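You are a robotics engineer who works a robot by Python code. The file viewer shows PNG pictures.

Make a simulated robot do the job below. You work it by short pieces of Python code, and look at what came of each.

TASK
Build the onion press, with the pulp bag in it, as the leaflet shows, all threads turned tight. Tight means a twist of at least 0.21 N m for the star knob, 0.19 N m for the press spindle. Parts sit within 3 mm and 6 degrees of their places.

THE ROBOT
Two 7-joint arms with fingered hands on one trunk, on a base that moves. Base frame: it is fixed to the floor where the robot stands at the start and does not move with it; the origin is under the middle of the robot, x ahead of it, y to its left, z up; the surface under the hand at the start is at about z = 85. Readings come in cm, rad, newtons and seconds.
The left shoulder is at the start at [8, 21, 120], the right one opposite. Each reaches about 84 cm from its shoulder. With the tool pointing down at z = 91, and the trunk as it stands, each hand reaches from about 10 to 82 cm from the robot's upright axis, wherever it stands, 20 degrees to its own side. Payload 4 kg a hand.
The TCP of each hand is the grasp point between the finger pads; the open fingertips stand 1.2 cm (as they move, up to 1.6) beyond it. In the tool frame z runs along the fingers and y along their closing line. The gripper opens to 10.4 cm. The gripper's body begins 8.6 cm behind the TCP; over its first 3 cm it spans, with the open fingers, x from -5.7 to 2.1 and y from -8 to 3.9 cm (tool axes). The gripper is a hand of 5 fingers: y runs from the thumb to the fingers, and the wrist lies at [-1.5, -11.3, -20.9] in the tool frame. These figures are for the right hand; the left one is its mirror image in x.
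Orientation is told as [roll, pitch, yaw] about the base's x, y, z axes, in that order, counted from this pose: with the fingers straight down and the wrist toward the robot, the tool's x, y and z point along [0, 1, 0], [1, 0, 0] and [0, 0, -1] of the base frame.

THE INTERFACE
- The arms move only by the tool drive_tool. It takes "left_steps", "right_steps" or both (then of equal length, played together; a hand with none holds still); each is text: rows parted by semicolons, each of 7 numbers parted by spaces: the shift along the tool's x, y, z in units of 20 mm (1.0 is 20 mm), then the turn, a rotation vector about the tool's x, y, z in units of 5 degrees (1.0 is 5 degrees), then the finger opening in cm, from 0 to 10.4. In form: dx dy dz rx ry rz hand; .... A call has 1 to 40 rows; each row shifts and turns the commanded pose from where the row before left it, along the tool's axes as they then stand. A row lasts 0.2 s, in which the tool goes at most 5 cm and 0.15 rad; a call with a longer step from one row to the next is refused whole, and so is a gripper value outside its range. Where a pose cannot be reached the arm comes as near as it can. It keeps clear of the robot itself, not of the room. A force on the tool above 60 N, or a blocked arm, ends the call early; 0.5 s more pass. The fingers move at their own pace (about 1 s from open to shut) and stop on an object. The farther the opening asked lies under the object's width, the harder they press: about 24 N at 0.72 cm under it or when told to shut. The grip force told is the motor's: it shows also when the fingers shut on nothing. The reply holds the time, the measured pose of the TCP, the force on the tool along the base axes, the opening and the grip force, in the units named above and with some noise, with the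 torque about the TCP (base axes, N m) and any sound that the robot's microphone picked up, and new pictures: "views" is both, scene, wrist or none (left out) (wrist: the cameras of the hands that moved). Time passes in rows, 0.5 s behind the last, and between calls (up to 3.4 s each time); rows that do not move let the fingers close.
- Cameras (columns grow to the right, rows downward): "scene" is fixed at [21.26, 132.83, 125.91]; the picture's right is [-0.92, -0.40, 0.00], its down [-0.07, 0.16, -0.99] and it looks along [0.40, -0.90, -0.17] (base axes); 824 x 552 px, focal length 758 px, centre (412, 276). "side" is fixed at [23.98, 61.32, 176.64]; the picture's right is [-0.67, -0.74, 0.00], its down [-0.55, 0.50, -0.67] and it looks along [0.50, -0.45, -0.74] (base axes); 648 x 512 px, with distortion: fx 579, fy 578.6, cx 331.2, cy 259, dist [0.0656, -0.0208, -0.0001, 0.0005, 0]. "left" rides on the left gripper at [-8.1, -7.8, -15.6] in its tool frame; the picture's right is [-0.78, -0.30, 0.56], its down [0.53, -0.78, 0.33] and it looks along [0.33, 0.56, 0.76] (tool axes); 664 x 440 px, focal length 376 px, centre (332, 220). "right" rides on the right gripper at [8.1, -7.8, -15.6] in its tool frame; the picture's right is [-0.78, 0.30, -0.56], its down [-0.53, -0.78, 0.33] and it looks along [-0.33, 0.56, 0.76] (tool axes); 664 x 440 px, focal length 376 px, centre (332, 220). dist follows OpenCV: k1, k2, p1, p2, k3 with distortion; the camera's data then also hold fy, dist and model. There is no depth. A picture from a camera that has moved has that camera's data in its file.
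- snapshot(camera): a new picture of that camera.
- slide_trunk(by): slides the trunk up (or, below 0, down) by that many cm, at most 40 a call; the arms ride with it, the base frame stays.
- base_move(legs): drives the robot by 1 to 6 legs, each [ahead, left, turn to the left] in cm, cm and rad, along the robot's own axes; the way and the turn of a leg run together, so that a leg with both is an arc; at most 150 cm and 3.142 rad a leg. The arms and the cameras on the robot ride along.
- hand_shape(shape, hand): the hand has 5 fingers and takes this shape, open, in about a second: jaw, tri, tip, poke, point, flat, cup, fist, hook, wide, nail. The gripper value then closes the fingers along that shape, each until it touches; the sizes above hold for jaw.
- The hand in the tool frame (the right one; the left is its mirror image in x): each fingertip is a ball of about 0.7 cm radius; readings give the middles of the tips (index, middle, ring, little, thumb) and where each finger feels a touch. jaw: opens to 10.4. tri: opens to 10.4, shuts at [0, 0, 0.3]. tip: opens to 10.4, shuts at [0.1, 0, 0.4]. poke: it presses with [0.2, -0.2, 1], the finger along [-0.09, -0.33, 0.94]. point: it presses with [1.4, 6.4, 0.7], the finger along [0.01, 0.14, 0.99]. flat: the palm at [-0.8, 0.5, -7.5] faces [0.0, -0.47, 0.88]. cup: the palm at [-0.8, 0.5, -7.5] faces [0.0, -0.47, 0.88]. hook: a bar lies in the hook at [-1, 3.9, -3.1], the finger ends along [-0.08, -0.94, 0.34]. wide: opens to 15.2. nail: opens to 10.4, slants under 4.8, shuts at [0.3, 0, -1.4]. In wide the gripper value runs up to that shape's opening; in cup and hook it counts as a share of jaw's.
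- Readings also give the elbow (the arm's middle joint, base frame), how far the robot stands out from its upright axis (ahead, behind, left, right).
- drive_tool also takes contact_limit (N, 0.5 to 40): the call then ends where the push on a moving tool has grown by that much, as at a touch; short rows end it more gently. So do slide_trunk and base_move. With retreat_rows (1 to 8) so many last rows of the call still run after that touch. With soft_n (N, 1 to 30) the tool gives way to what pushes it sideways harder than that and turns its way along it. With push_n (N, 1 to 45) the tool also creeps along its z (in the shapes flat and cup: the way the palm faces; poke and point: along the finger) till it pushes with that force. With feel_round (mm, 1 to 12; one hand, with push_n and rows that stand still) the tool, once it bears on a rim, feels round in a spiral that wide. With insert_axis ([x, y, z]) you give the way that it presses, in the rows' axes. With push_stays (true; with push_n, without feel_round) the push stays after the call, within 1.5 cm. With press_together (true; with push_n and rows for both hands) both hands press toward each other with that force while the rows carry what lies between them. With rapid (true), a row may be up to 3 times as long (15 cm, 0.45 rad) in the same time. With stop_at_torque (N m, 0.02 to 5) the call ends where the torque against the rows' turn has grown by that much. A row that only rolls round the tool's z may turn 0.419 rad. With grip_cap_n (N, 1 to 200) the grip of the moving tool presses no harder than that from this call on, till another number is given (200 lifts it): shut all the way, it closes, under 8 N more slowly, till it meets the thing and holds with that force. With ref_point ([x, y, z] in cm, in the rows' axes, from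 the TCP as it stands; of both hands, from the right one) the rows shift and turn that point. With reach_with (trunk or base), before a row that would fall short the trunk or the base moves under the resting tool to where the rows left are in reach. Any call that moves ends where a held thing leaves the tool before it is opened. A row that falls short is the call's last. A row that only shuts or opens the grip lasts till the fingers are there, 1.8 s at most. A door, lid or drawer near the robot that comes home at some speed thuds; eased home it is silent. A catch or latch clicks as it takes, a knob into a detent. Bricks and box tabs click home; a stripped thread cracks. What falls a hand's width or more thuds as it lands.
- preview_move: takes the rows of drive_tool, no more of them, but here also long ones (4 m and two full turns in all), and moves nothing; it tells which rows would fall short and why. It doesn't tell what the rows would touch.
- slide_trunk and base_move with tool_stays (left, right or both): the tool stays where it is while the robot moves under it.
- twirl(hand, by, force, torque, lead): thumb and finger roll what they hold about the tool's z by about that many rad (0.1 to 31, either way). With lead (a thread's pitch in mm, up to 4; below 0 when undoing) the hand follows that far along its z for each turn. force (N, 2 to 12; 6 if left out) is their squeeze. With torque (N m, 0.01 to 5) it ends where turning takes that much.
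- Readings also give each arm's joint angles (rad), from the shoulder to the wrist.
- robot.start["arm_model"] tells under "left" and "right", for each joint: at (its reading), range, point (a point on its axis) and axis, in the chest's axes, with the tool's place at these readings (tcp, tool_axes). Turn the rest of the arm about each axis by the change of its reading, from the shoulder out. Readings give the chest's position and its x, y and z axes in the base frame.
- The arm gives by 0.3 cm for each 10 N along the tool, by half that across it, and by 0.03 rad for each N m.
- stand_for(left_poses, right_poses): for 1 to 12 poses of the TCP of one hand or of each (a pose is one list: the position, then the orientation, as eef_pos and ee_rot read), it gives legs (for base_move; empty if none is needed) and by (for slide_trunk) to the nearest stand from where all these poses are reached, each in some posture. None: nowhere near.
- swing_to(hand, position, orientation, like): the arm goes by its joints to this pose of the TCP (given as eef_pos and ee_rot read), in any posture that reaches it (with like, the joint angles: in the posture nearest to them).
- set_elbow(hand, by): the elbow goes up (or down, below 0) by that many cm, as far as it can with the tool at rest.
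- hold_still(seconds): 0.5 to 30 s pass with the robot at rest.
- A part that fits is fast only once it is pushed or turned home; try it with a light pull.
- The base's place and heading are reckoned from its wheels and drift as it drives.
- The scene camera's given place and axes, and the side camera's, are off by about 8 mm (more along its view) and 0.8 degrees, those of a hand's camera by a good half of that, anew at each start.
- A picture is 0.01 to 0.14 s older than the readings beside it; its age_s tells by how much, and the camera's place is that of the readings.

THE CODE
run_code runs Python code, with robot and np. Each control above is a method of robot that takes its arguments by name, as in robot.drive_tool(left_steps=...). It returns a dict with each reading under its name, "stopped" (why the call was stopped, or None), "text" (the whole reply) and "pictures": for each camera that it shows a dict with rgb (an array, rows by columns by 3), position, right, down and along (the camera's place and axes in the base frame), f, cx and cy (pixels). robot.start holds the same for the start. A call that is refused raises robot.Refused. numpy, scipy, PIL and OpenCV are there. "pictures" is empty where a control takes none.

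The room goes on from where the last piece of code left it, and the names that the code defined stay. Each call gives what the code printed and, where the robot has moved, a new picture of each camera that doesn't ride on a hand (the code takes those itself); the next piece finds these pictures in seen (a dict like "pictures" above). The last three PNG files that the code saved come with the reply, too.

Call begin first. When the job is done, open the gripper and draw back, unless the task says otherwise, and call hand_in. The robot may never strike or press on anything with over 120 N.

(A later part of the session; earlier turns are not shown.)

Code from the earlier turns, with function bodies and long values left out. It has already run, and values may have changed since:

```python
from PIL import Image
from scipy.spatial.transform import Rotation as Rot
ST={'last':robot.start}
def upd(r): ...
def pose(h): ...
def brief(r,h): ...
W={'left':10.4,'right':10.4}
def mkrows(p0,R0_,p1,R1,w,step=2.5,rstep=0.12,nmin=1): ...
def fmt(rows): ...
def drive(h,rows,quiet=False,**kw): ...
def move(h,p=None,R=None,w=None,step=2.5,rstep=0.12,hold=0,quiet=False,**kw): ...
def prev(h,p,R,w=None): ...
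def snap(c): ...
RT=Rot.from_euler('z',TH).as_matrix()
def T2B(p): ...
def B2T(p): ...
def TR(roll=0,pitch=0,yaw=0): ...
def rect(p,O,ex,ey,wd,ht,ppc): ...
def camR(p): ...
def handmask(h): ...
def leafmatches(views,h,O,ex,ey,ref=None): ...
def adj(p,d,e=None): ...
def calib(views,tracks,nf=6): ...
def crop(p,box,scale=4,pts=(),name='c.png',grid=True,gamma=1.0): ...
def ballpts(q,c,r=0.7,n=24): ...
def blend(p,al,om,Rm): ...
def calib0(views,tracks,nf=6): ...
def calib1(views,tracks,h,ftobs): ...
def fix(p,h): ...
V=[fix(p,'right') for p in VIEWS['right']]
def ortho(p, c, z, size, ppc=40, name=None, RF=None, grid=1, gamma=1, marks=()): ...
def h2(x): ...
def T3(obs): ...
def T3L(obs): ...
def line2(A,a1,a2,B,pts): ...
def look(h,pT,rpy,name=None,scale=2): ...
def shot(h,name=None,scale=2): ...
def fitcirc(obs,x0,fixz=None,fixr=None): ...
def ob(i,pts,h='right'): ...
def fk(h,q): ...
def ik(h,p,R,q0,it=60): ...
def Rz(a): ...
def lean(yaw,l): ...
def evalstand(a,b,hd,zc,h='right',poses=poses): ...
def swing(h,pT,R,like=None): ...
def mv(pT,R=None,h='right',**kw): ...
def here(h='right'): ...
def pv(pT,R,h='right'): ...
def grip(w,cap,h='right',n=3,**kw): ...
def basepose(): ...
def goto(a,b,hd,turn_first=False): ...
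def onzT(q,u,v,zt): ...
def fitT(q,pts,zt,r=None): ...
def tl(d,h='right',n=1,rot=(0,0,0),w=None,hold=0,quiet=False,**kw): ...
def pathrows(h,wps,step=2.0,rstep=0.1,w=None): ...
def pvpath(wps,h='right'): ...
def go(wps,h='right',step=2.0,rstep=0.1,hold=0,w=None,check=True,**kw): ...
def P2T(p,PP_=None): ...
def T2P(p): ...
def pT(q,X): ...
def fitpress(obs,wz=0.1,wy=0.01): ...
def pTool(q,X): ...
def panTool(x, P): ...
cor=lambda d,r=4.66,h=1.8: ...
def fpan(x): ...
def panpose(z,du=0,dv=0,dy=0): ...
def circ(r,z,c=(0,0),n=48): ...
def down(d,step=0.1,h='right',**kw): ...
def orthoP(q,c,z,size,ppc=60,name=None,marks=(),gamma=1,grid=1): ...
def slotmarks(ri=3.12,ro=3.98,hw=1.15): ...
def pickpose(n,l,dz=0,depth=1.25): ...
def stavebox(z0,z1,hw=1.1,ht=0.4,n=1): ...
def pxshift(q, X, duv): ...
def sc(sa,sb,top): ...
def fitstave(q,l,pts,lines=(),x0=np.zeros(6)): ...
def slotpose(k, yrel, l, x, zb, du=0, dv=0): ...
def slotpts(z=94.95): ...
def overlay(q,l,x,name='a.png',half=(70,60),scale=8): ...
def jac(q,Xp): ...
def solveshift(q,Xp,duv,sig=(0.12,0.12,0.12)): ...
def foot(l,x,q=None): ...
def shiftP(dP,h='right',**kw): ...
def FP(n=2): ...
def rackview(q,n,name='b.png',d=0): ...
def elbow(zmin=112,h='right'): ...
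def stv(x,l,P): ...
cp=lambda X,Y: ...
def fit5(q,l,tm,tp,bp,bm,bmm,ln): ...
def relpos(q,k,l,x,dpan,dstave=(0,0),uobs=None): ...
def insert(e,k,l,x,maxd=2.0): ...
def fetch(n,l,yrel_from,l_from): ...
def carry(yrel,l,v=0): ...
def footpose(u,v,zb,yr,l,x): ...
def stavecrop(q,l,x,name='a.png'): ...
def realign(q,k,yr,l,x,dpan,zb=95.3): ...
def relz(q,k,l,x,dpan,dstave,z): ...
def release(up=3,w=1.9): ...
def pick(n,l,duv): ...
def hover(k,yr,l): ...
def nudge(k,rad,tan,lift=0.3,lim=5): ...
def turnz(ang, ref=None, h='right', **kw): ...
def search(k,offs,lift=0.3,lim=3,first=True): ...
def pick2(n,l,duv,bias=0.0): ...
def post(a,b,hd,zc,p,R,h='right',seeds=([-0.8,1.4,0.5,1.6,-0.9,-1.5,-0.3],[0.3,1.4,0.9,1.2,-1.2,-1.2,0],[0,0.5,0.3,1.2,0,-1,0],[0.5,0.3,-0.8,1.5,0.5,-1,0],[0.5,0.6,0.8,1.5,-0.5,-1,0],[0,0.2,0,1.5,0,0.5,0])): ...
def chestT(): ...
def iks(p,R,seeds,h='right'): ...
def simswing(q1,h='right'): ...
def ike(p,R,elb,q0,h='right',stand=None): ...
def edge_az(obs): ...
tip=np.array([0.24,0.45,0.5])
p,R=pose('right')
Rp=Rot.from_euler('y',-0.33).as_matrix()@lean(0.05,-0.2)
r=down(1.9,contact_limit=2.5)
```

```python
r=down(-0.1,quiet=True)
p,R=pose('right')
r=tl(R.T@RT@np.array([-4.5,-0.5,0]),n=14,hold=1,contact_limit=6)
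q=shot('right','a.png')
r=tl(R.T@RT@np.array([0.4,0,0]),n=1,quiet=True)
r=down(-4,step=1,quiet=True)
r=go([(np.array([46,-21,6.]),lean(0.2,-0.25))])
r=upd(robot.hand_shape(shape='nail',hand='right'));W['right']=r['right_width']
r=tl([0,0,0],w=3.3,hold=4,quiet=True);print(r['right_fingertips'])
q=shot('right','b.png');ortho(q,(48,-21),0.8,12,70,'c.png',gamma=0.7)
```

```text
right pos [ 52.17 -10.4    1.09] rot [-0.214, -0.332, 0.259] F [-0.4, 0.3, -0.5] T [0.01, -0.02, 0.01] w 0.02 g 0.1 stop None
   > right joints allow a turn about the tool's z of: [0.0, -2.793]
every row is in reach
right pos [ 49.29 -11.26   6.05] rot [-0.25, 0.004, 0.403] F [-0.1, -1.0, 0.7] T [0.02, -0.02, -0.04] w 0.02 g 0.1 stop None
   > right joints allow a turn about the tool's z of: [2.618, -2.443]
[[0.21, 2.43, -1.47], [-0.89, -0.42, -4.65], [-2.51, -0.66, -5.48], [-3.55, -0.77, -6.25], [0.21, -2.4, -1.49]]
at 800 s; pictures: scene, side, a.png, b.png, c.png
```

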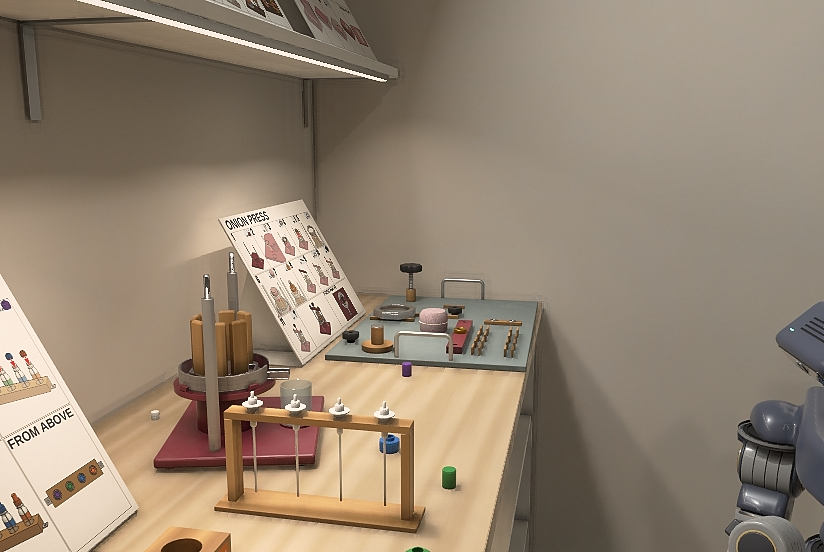

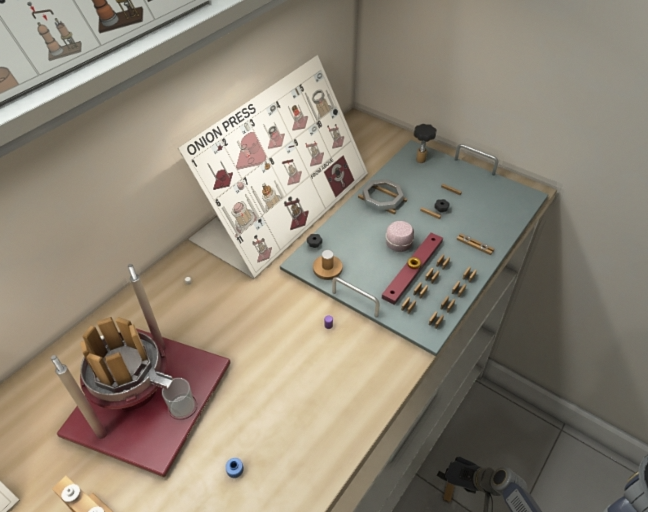

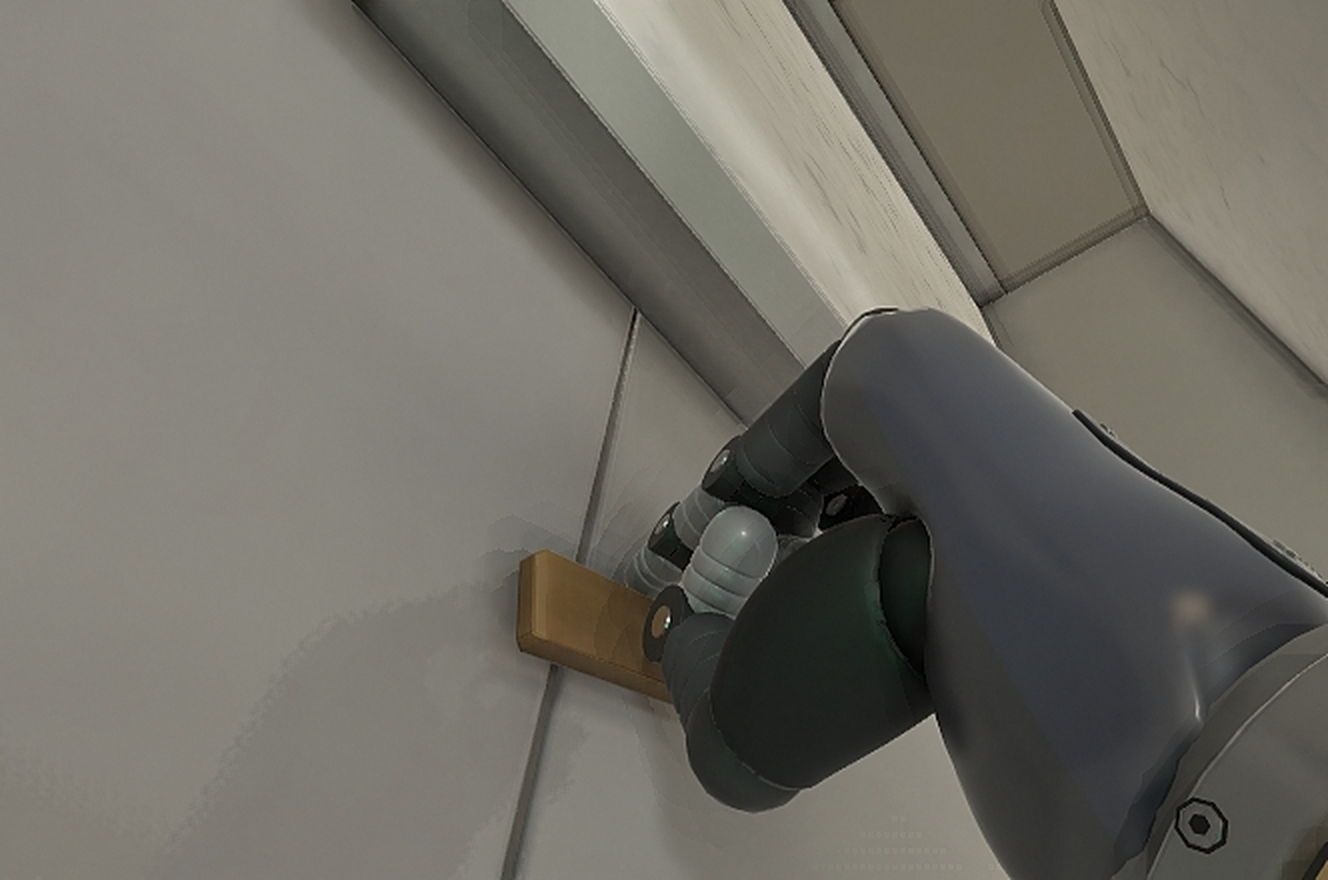

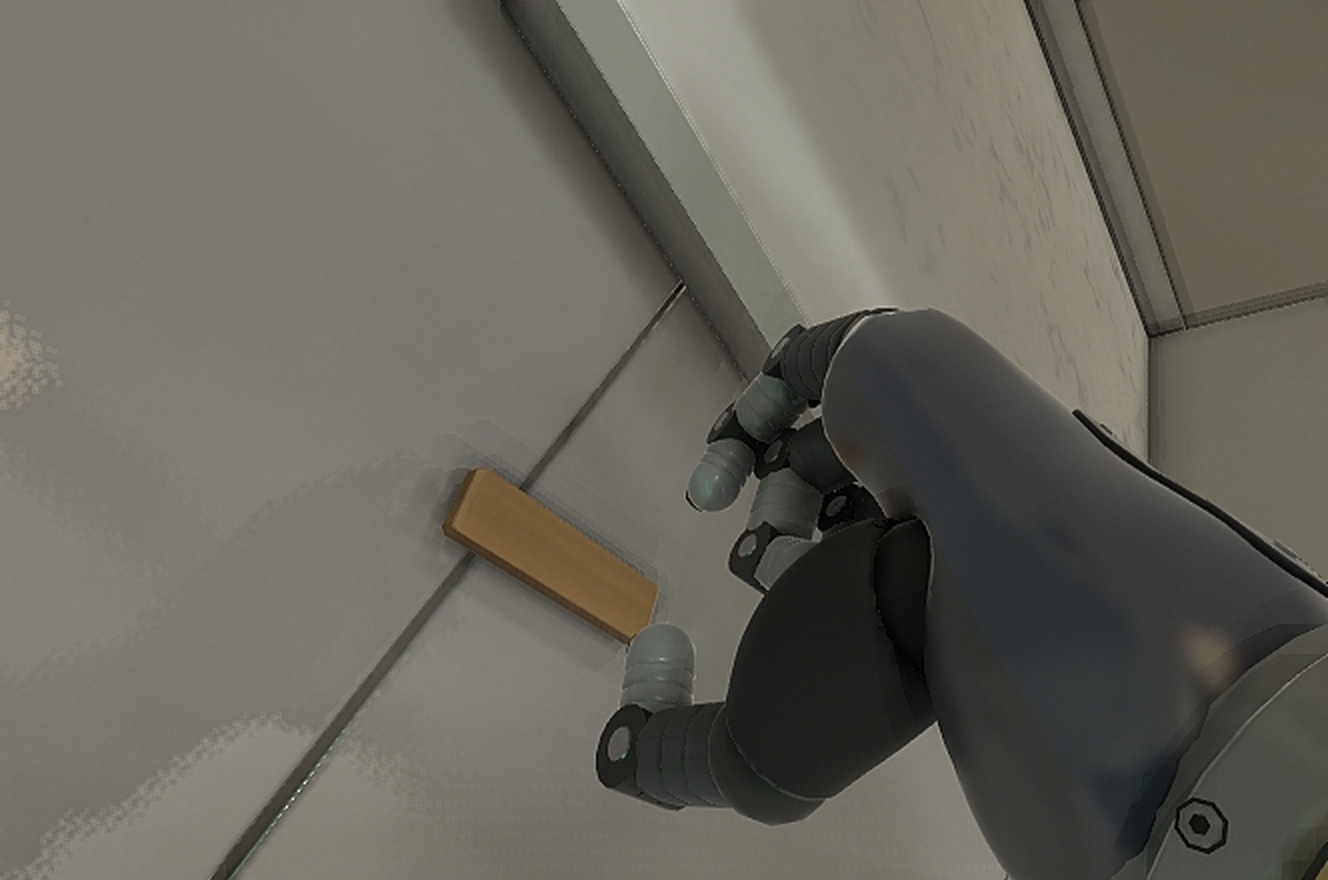

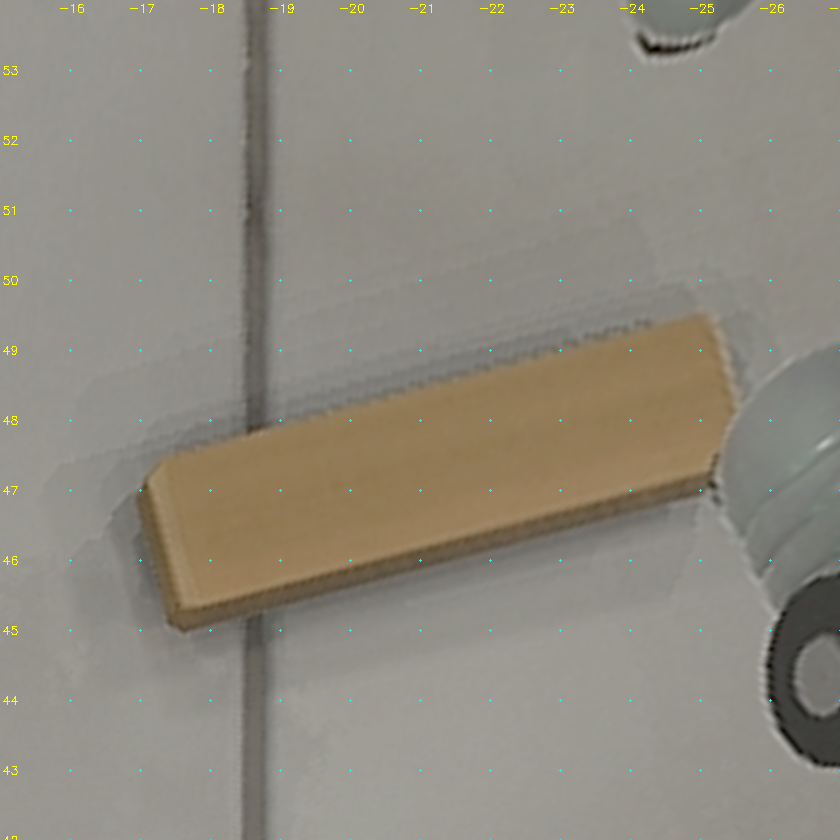

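```python
NT=np.array([0.21,0,-1.47]);Rn_=lean(0.25,-0.25);gp=np.array([46.78,-18.85,0])
r=go([(gp+[0,0,3.5]-Rn_@NT,Rn_),(gp+[0,0,1.5]-Rn_@NT,Rn_)],step=0.6,contact_limit=4,hold=1,quiet=True)
q=shot('right');crop(q,(250,200,410,380),6,pTool(q,np.array(q['ft'])[[0,4]]),name='a.png')
assert not r['stopped']
r=down(1.3,contact_limit=2.5);print(here()[0]+here()[1]@NT)
q=shot('right');crop(q,(250,200,410,380),6,pTool(q,np.array(q['ft'])[[0,4]]),name='b.png')
```

```text
every row is in reach
right pos [49.85 -9.47 -0.5 ] rot [-0.248, -0.002, 0.455] F [-0.4, -0.8, 3.3] T [0.06, -0.03, -0.03] w 3.31 g 0.0 stop stopped in row 10 (right hand): the force on the tool changed by as much as was asked; the commanded pose now lies on the row's line, as far along as the tool got
   > right_touch: [[0.56, 1.88, -0.76], -, -, -, -]
   > right joints allow a turn about the tool's z of: [0.349, -1.396]
   > stopped in row 10 (right hand): the force on the tool changed by as much as was asked; the commanded pose now lies on the row's line, as far along as the tool got
[ 46.72 -18.92   0.87]
at 807 s; pictures: scene, side, a.png, b.png
```

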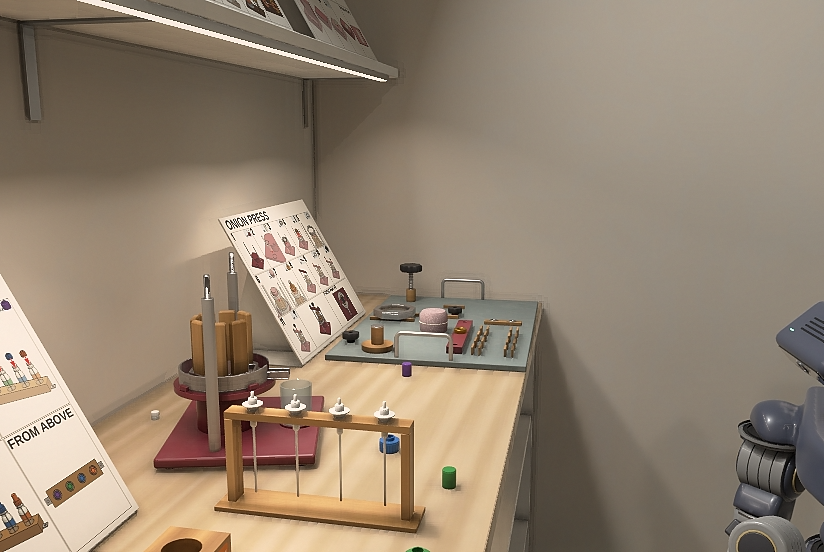

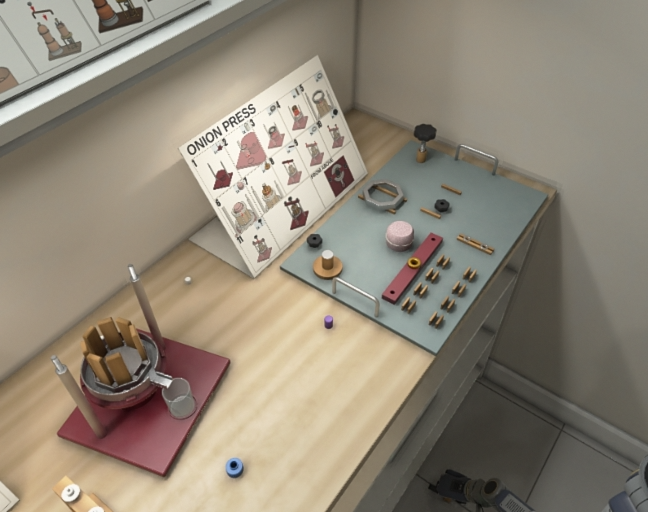

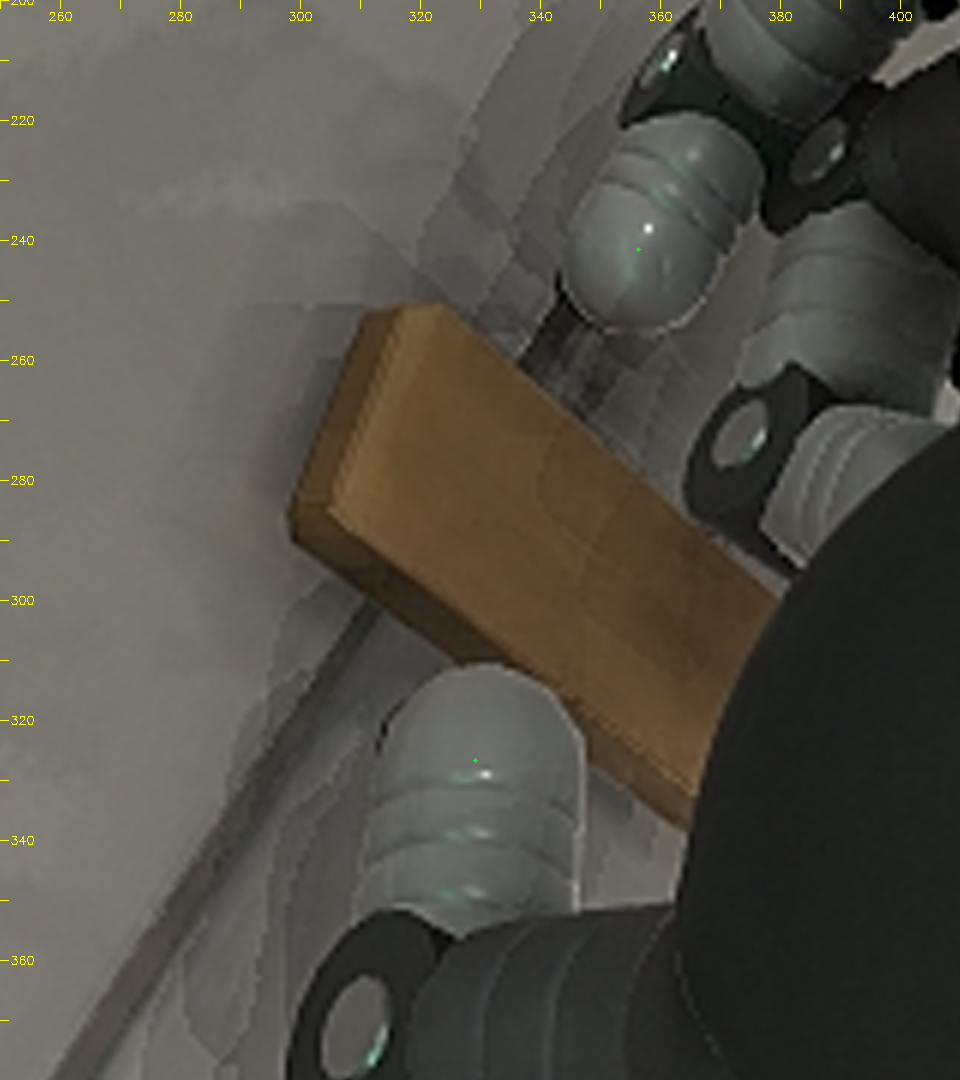

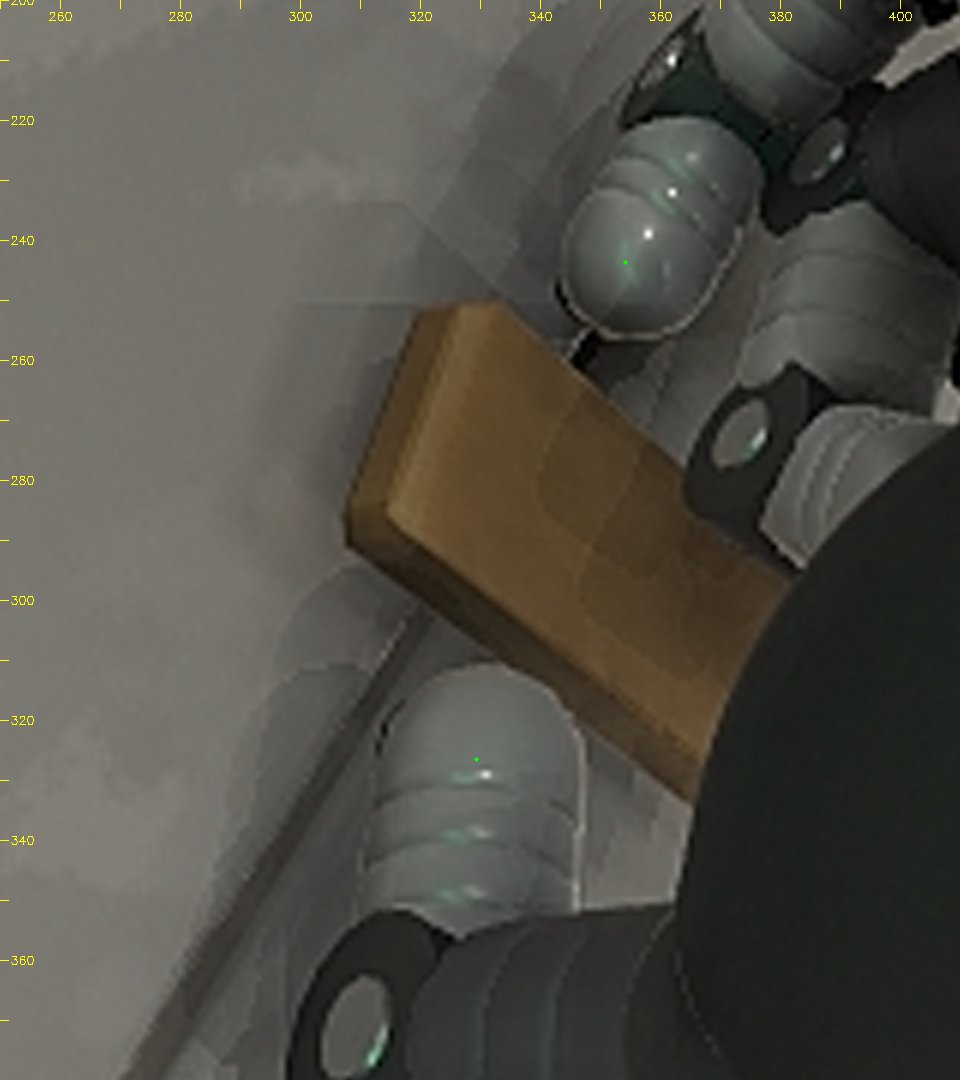

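```python
r=grip(0,5,n=4,push_n=3)
q=shot('right');crop(q,(250,200,410,380),6,name='a.png');print(ST['last']['right_fingertips'],ST['last'].get('right_touch'))
r=down(-2.4,step=0.6)
q=shot('right');crop(q,(250,200,410,380),6,name='b.png');print(ST['last']['right_fingertips'],ST['last'].get('right_touch'))
```

```text
right pos [49.91 -9.48 -0.48] rot [-0.248, -0.002, 0.455] F [-0.3, 0.0, 5.1] T [0.02, -0.03, -0.03] w 1.8 g 4.6 stop None
   > right_touch: [[0.17, 1.12, -1.03], -, -, -, [0.27, -1.14, -1.23]]
   > right joints allow a turn about the tool's z of: [0.349, -1.396]
[[0.36, 1.58, -1.45], [-0.89, -0.35, -5.8], [-2.62, -0.49, -6.4], [-3.65, -0.57, -6.91], [0.33, -1.78, -1.49]] [[0.26, 1.11, -1.06], None, None, None, [0.21, -1.12, -1.21]]
right pos [49.97 -9.34  1.84] rot [-0.251, -0.002, 0.455] F [0.3, 0.3, -0.6] T [-0.01, 0.0, -0.04] w 1.72 g 2.6 stop None
   > right_touch: [[0.22, 1.13, -1.31], -, -, -, [0.26, -1.08, -1.35]]
   > right joints allow a turn about the tool's z of: [0.524, -1.745]
[[0.36, 1.64, -1.35], [-0.88, -0.37, -5.43], [-2.54, -0.47, -6.18], [-3.64, -0.63, -6.69], [0.33, -1.78, -1.49]] [[0.18, 1.09, -1.24], None, None, None, [0.28, -1.07, -1.28]]
at 811 s; pictures: scene, side, a.png, b.png
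```

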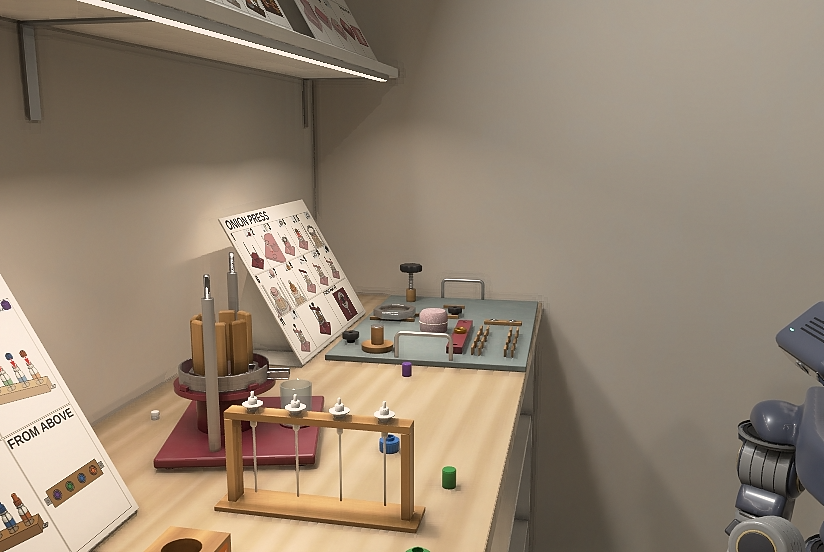

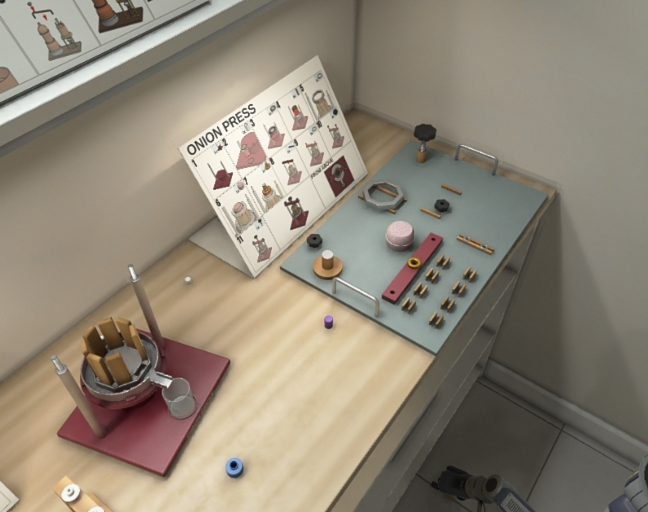

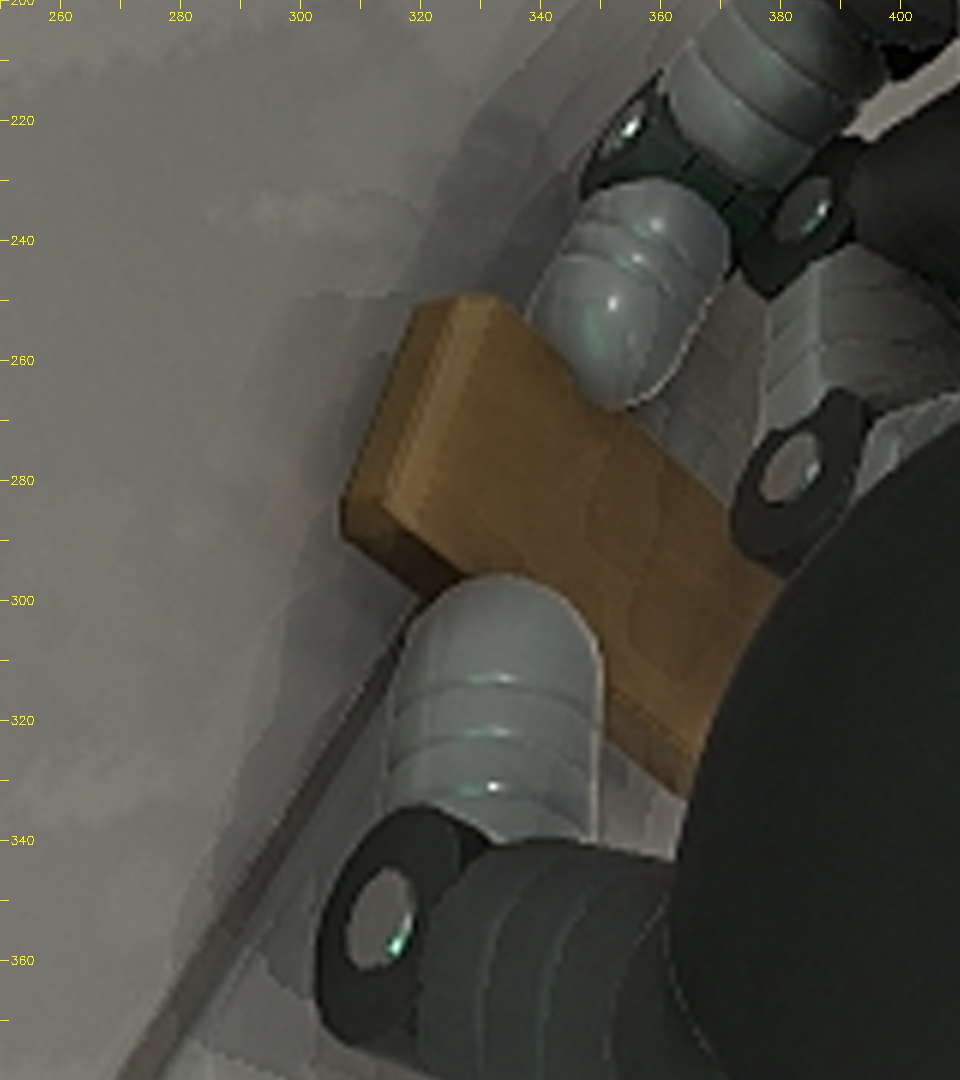

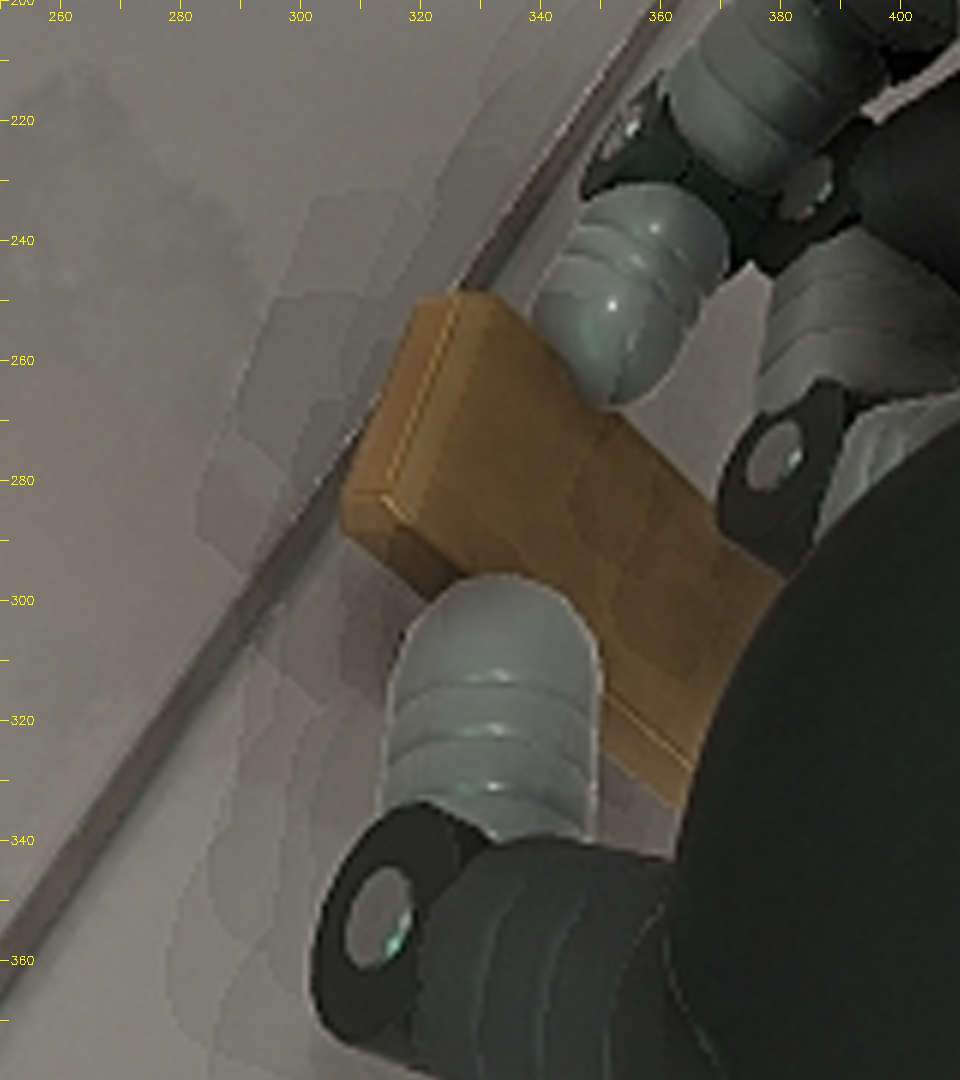

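```python
ims=[crop(V[-1],(295,235,385,345),5,name=None)]
r=upd(robot.hold_still(seconds=5));print(r['right_grip_force'],r['right_width'],r.get('right_touch'))
ims.append(crop(shot('right'),(295,235,385,345),5,name=None))
p,R=pose('right');u=R.T@[0,0,1.0]
r=drive('right',[list(u*s/2)+[0,0,0,0] for s in (1.5,-1.5,1.5,-1.5,1.5,-1.5,0)])
r=upd(robot.hold_still(seconds=3));print(r['right_grip_force'],r['right_width'],r.get('right_touch'))
ims.append(crop(shot('right'),(295,235,385,345),5,name=None))
Image.fromarray(np.hstack(ims)).save('a.png')
```

```text
3.1 1.72 [[0.19, 1.08, -1.25], None, None, None, [0.31, -1.11, -1.32]]
right pos [49.9  -9.4   1.96] rot [-0.248, 0.001, 0.454] F [0.0, 0.2, -0.3] T [0.0, 0.01, 0.0] w 1.72 g 2.8 stop None
   > right_touch: [[0.25, 1.14, -1.36], -, -, -, [0.37, -1.03, -1.29]]
   > right joints allow a turn about the tool's z of: [0.524, -1.745]
2.7 1.72 [[0.19, 1.11, -1.32], None, None, None, [0.29, -1.1, -1.27]]
at 821 s; pictures: scene, side, a.png
```

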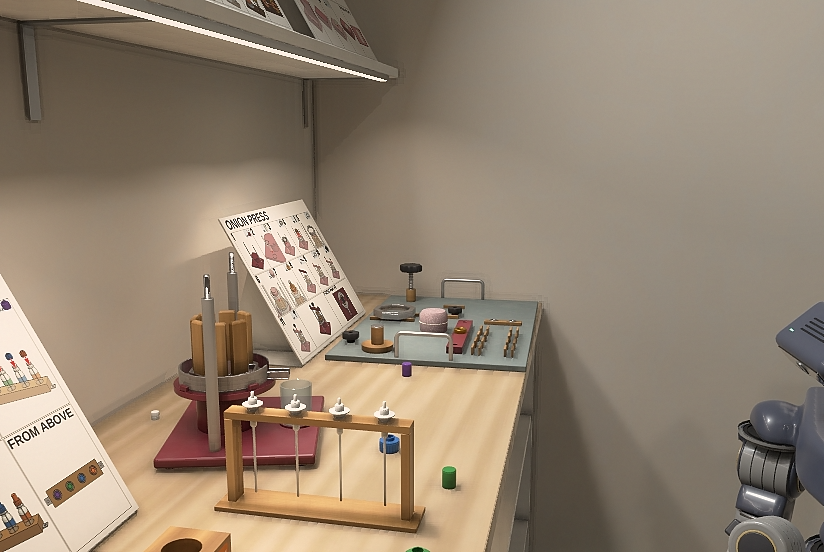

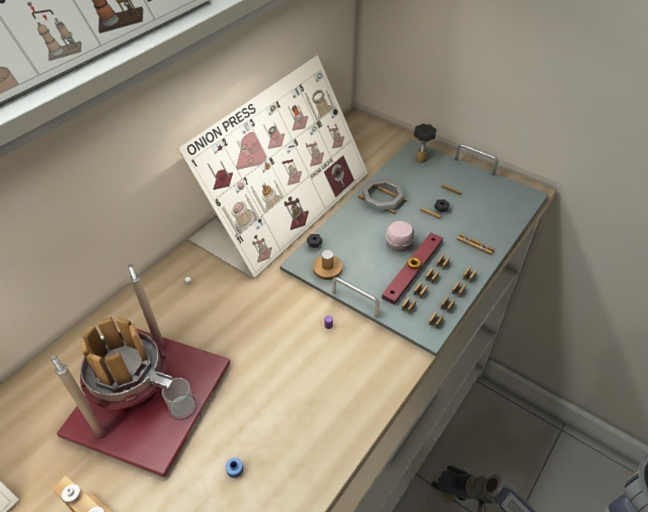

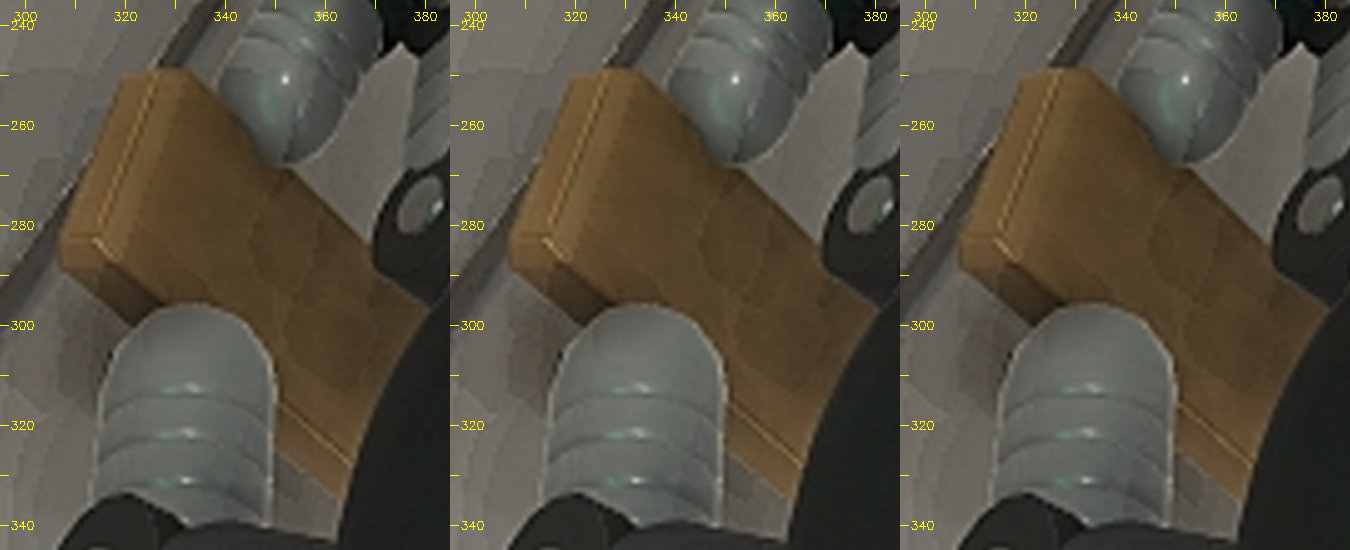

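```python
p,R=here()
r=go([(np.array([46,-19,6.]),R),(np.array([42,-20,12.]),R)],step=1.0)
for by in (32,31.5):
    r=upd(robot.slide_trunk(by=by,contact_limit=8))
    print(r['stopped'],here('right')[0],r['right_joint angles'],r['right_width'],r['chest position'],r['stands out'])
r=go([(np.array([42,-26,100.]),lean(0.1,-0.25))],step=1.2)
print(r['right_joint angles'],B2T(r['right_elbow']),r['stands out'])
q=shot('right','a.png')
```

```text
every row is in reach
right pos [ 45.19 -10.88  11.83] rot [-0.248, -0.001, 0.454] F [-0.2, 0.1, -0.1] T [-0.02, -0.01, -0.01] w 1.73 g 2.8 stop None
   > right_touch: [[0.23, 1.09, -1.33], -, -, -, [0.26, -1.11, -1.3]]
   > right joints allow a turn about the tool's z of: [5.934, -1.396]
None [ 41.92 -19.92  43.81] [-1.37, 0.567, 2.377, 1.552, 0.305, -0.803, -1.67] 1.73 [1.71, 7.93, 99.42] [44.2, 27.0, 57.4, 31.3]
None [ 41.89 -20.    75.34] [-1.37, 0.564, 2.381, 1.543, 0.314, -0.798, -1.677] 1.73 [1.86, 8.02, 131.16] [44.1, 27.0, 57.4, 31.3]
every row is in reach
right pos [ 46.6  -16.83  99.93] rot [-0.254, -0.004, 0.305] F [-0.9, -1.0, -0.5] T [-0.01, 0.02, 0.02] w 1.73 g 3.0 stop None
   > right_touch: [[0.2, 1.08, -1.31], -, -, -, [0.31, -1.09, -1.25]]
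   > right joints allow a turn about the tool's z of: [1.047, -0.524]
[-0.916, 0.586, 1.705, 2.196, -0.122, -1.548, -1.199] [ 20.12   0.85 106.09] [44.4, 27.0, 57.4, 37.6]
at 871 s; pictures: scene, side, a.png
```

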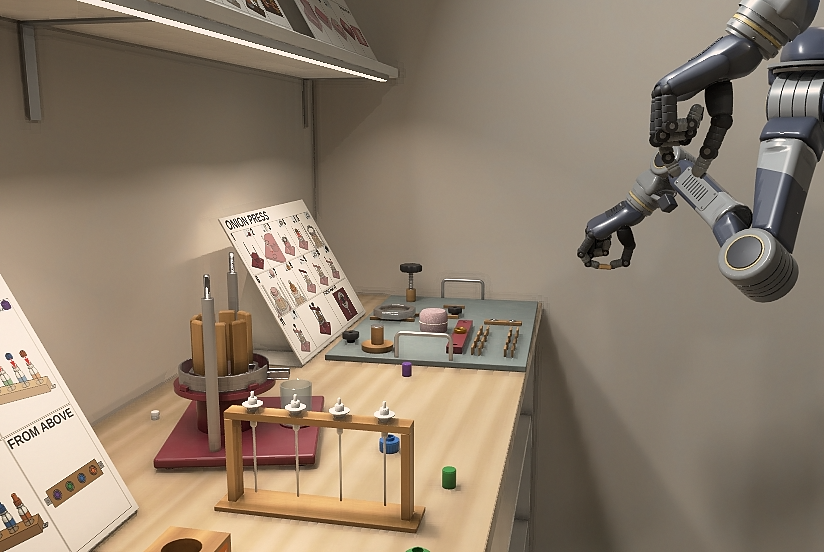

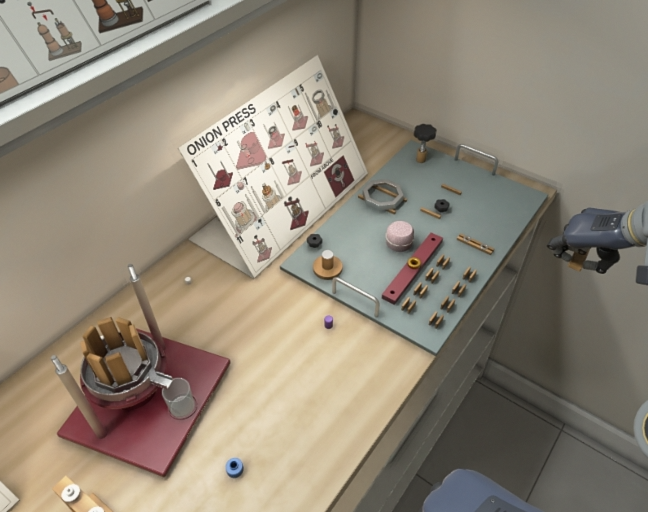

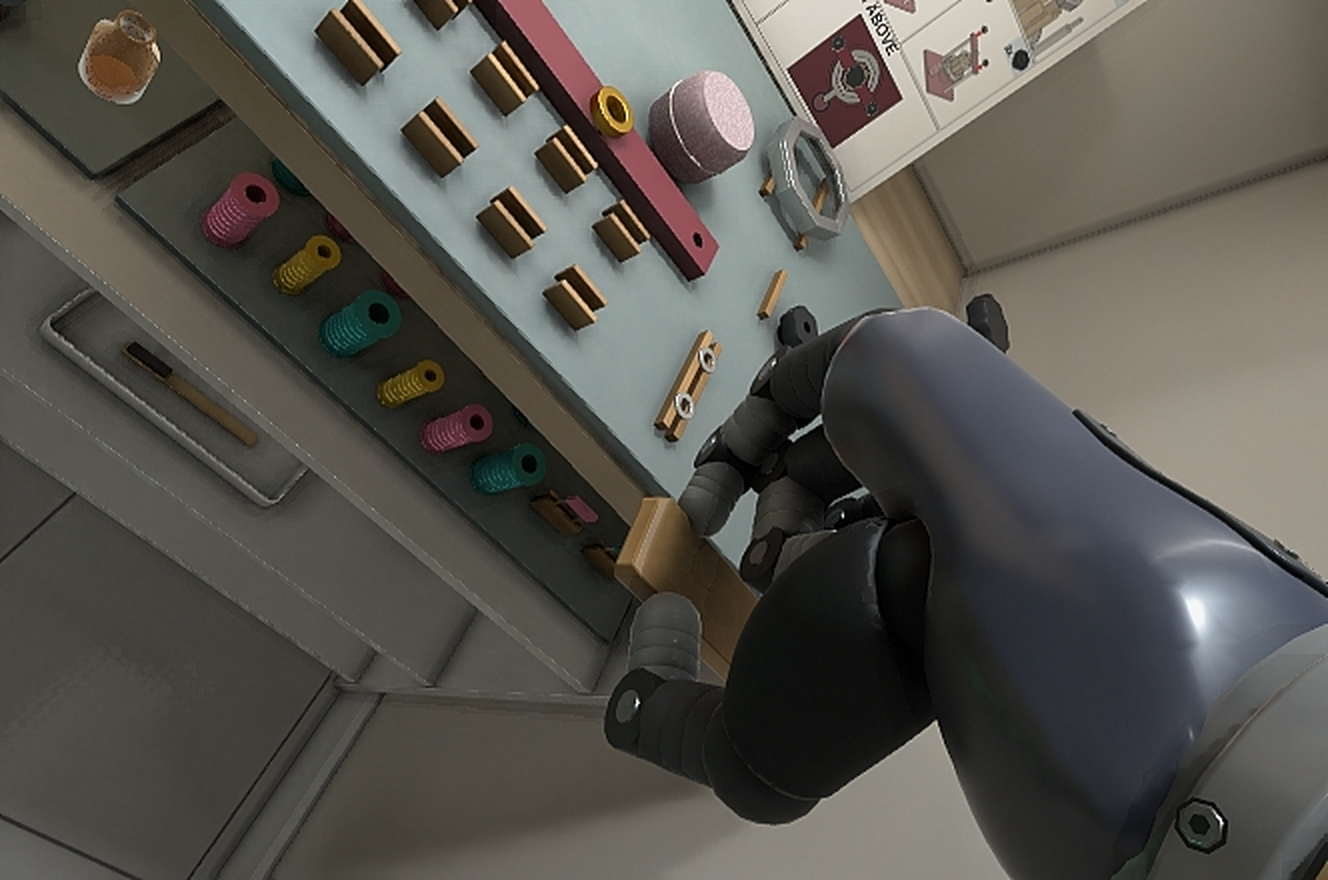

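```python
r=goto(24.0,41,0.3)
print(here('right'),r['right_width'])
q=shot('right','a.png')
```

```text
base [23.95 41.52  0.3 ] None ['robot x, y, heading: [14.95, 45.54, 0.507]', 'stands out: [44.5, 27.0, 57.3, 37.5]']
(array([71.13, 21.15, 99.99]), array([[-0.38,  0.92,  0.1 ],
       [ 0.89,  0.39, -0.23],
       [-0.25,  0.  , -0.97]])) 1.73
at 875 s; pictures: scene, side, a.png
```

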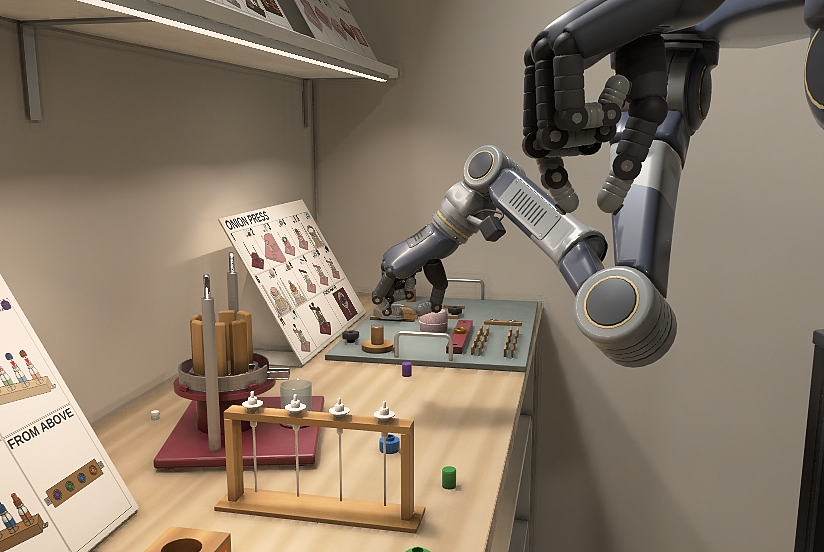

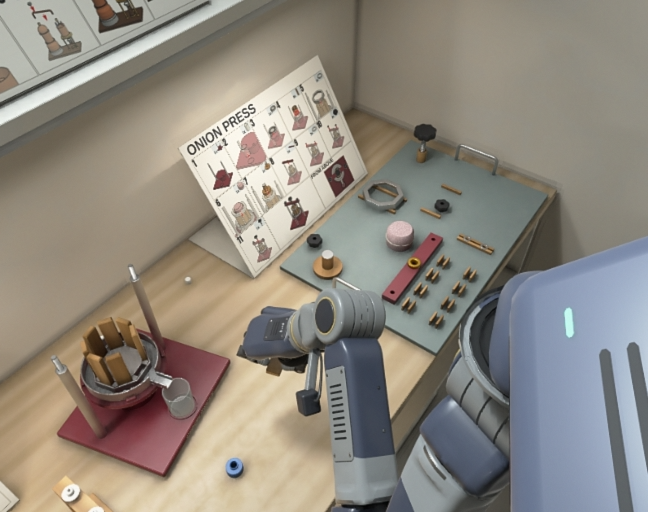

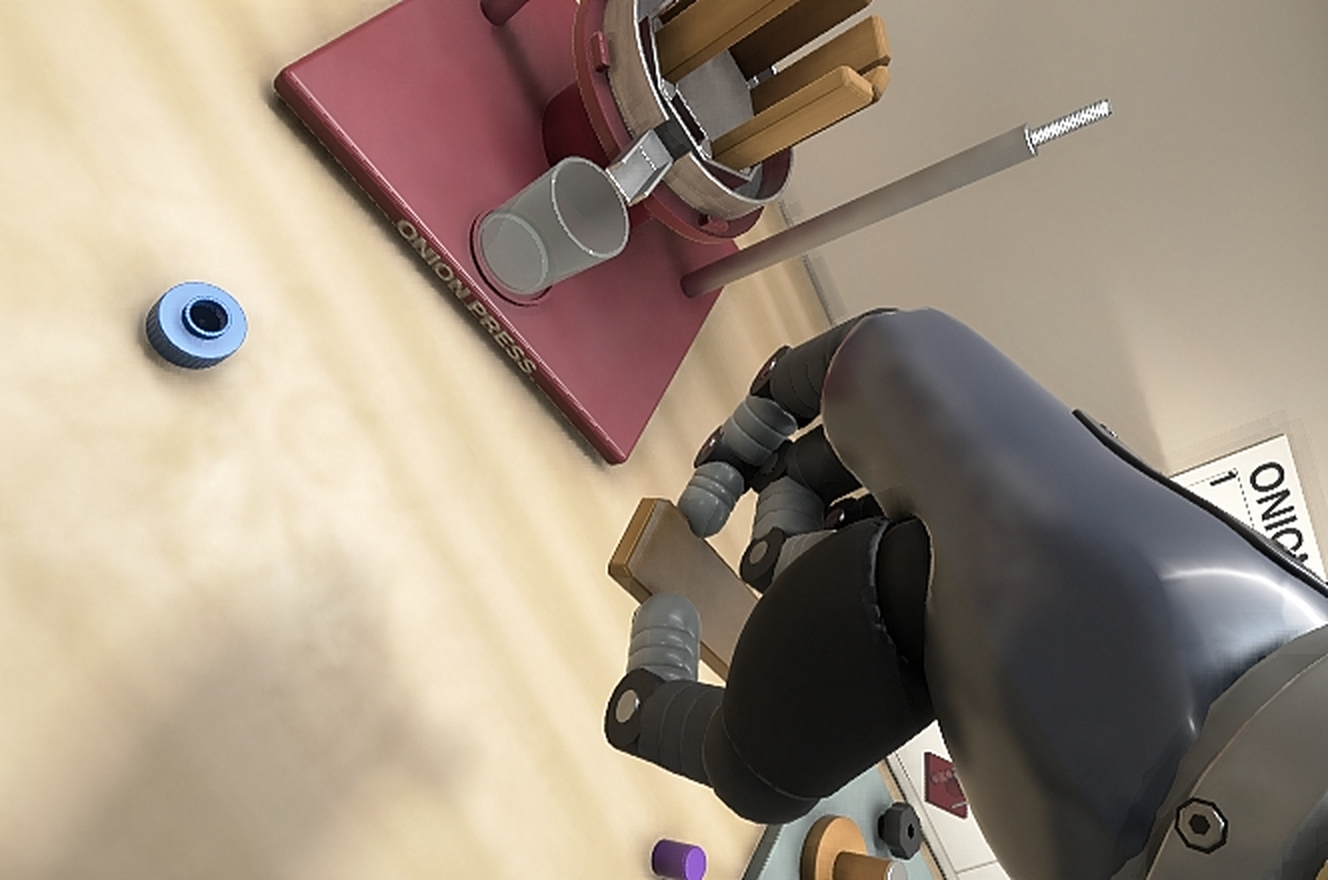

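```python
r=go([([66,8,95],lean(0.1,-0.25)),([63,2,94.5],lean(0.0,-0.25))],step=1.2,hold=1)
elbow(105)
q=shot('right','a.png');ortho(q,(62,-6),86.1,16,55,'b.png');crop(q,(295,235,385,345),5,name='c.png')
```

```text
every row is in reach
right pos [61.36 14.77 94.37] rot [-0.251, 0.0, 0.209] F [0.7, 0.1, 0.6] T [-0.01, 0.02, 0.0] w 1.73 g 3.1 stop None
   > right_touch: [[0.09, 1.11, -1.09], -, -, -, [0.11, -1.06, -0.91]]
   > right joints allow a turn about the tool's z of: [4.189, -0.175]
joints [-0.312, 0.473, 1.866, 2.044, 0.133, -1.525, -1.438] elbow [ 48.58  33.74 104.86]
at 881 s; pictures: scene, side, a.png, b.png, c.png
```

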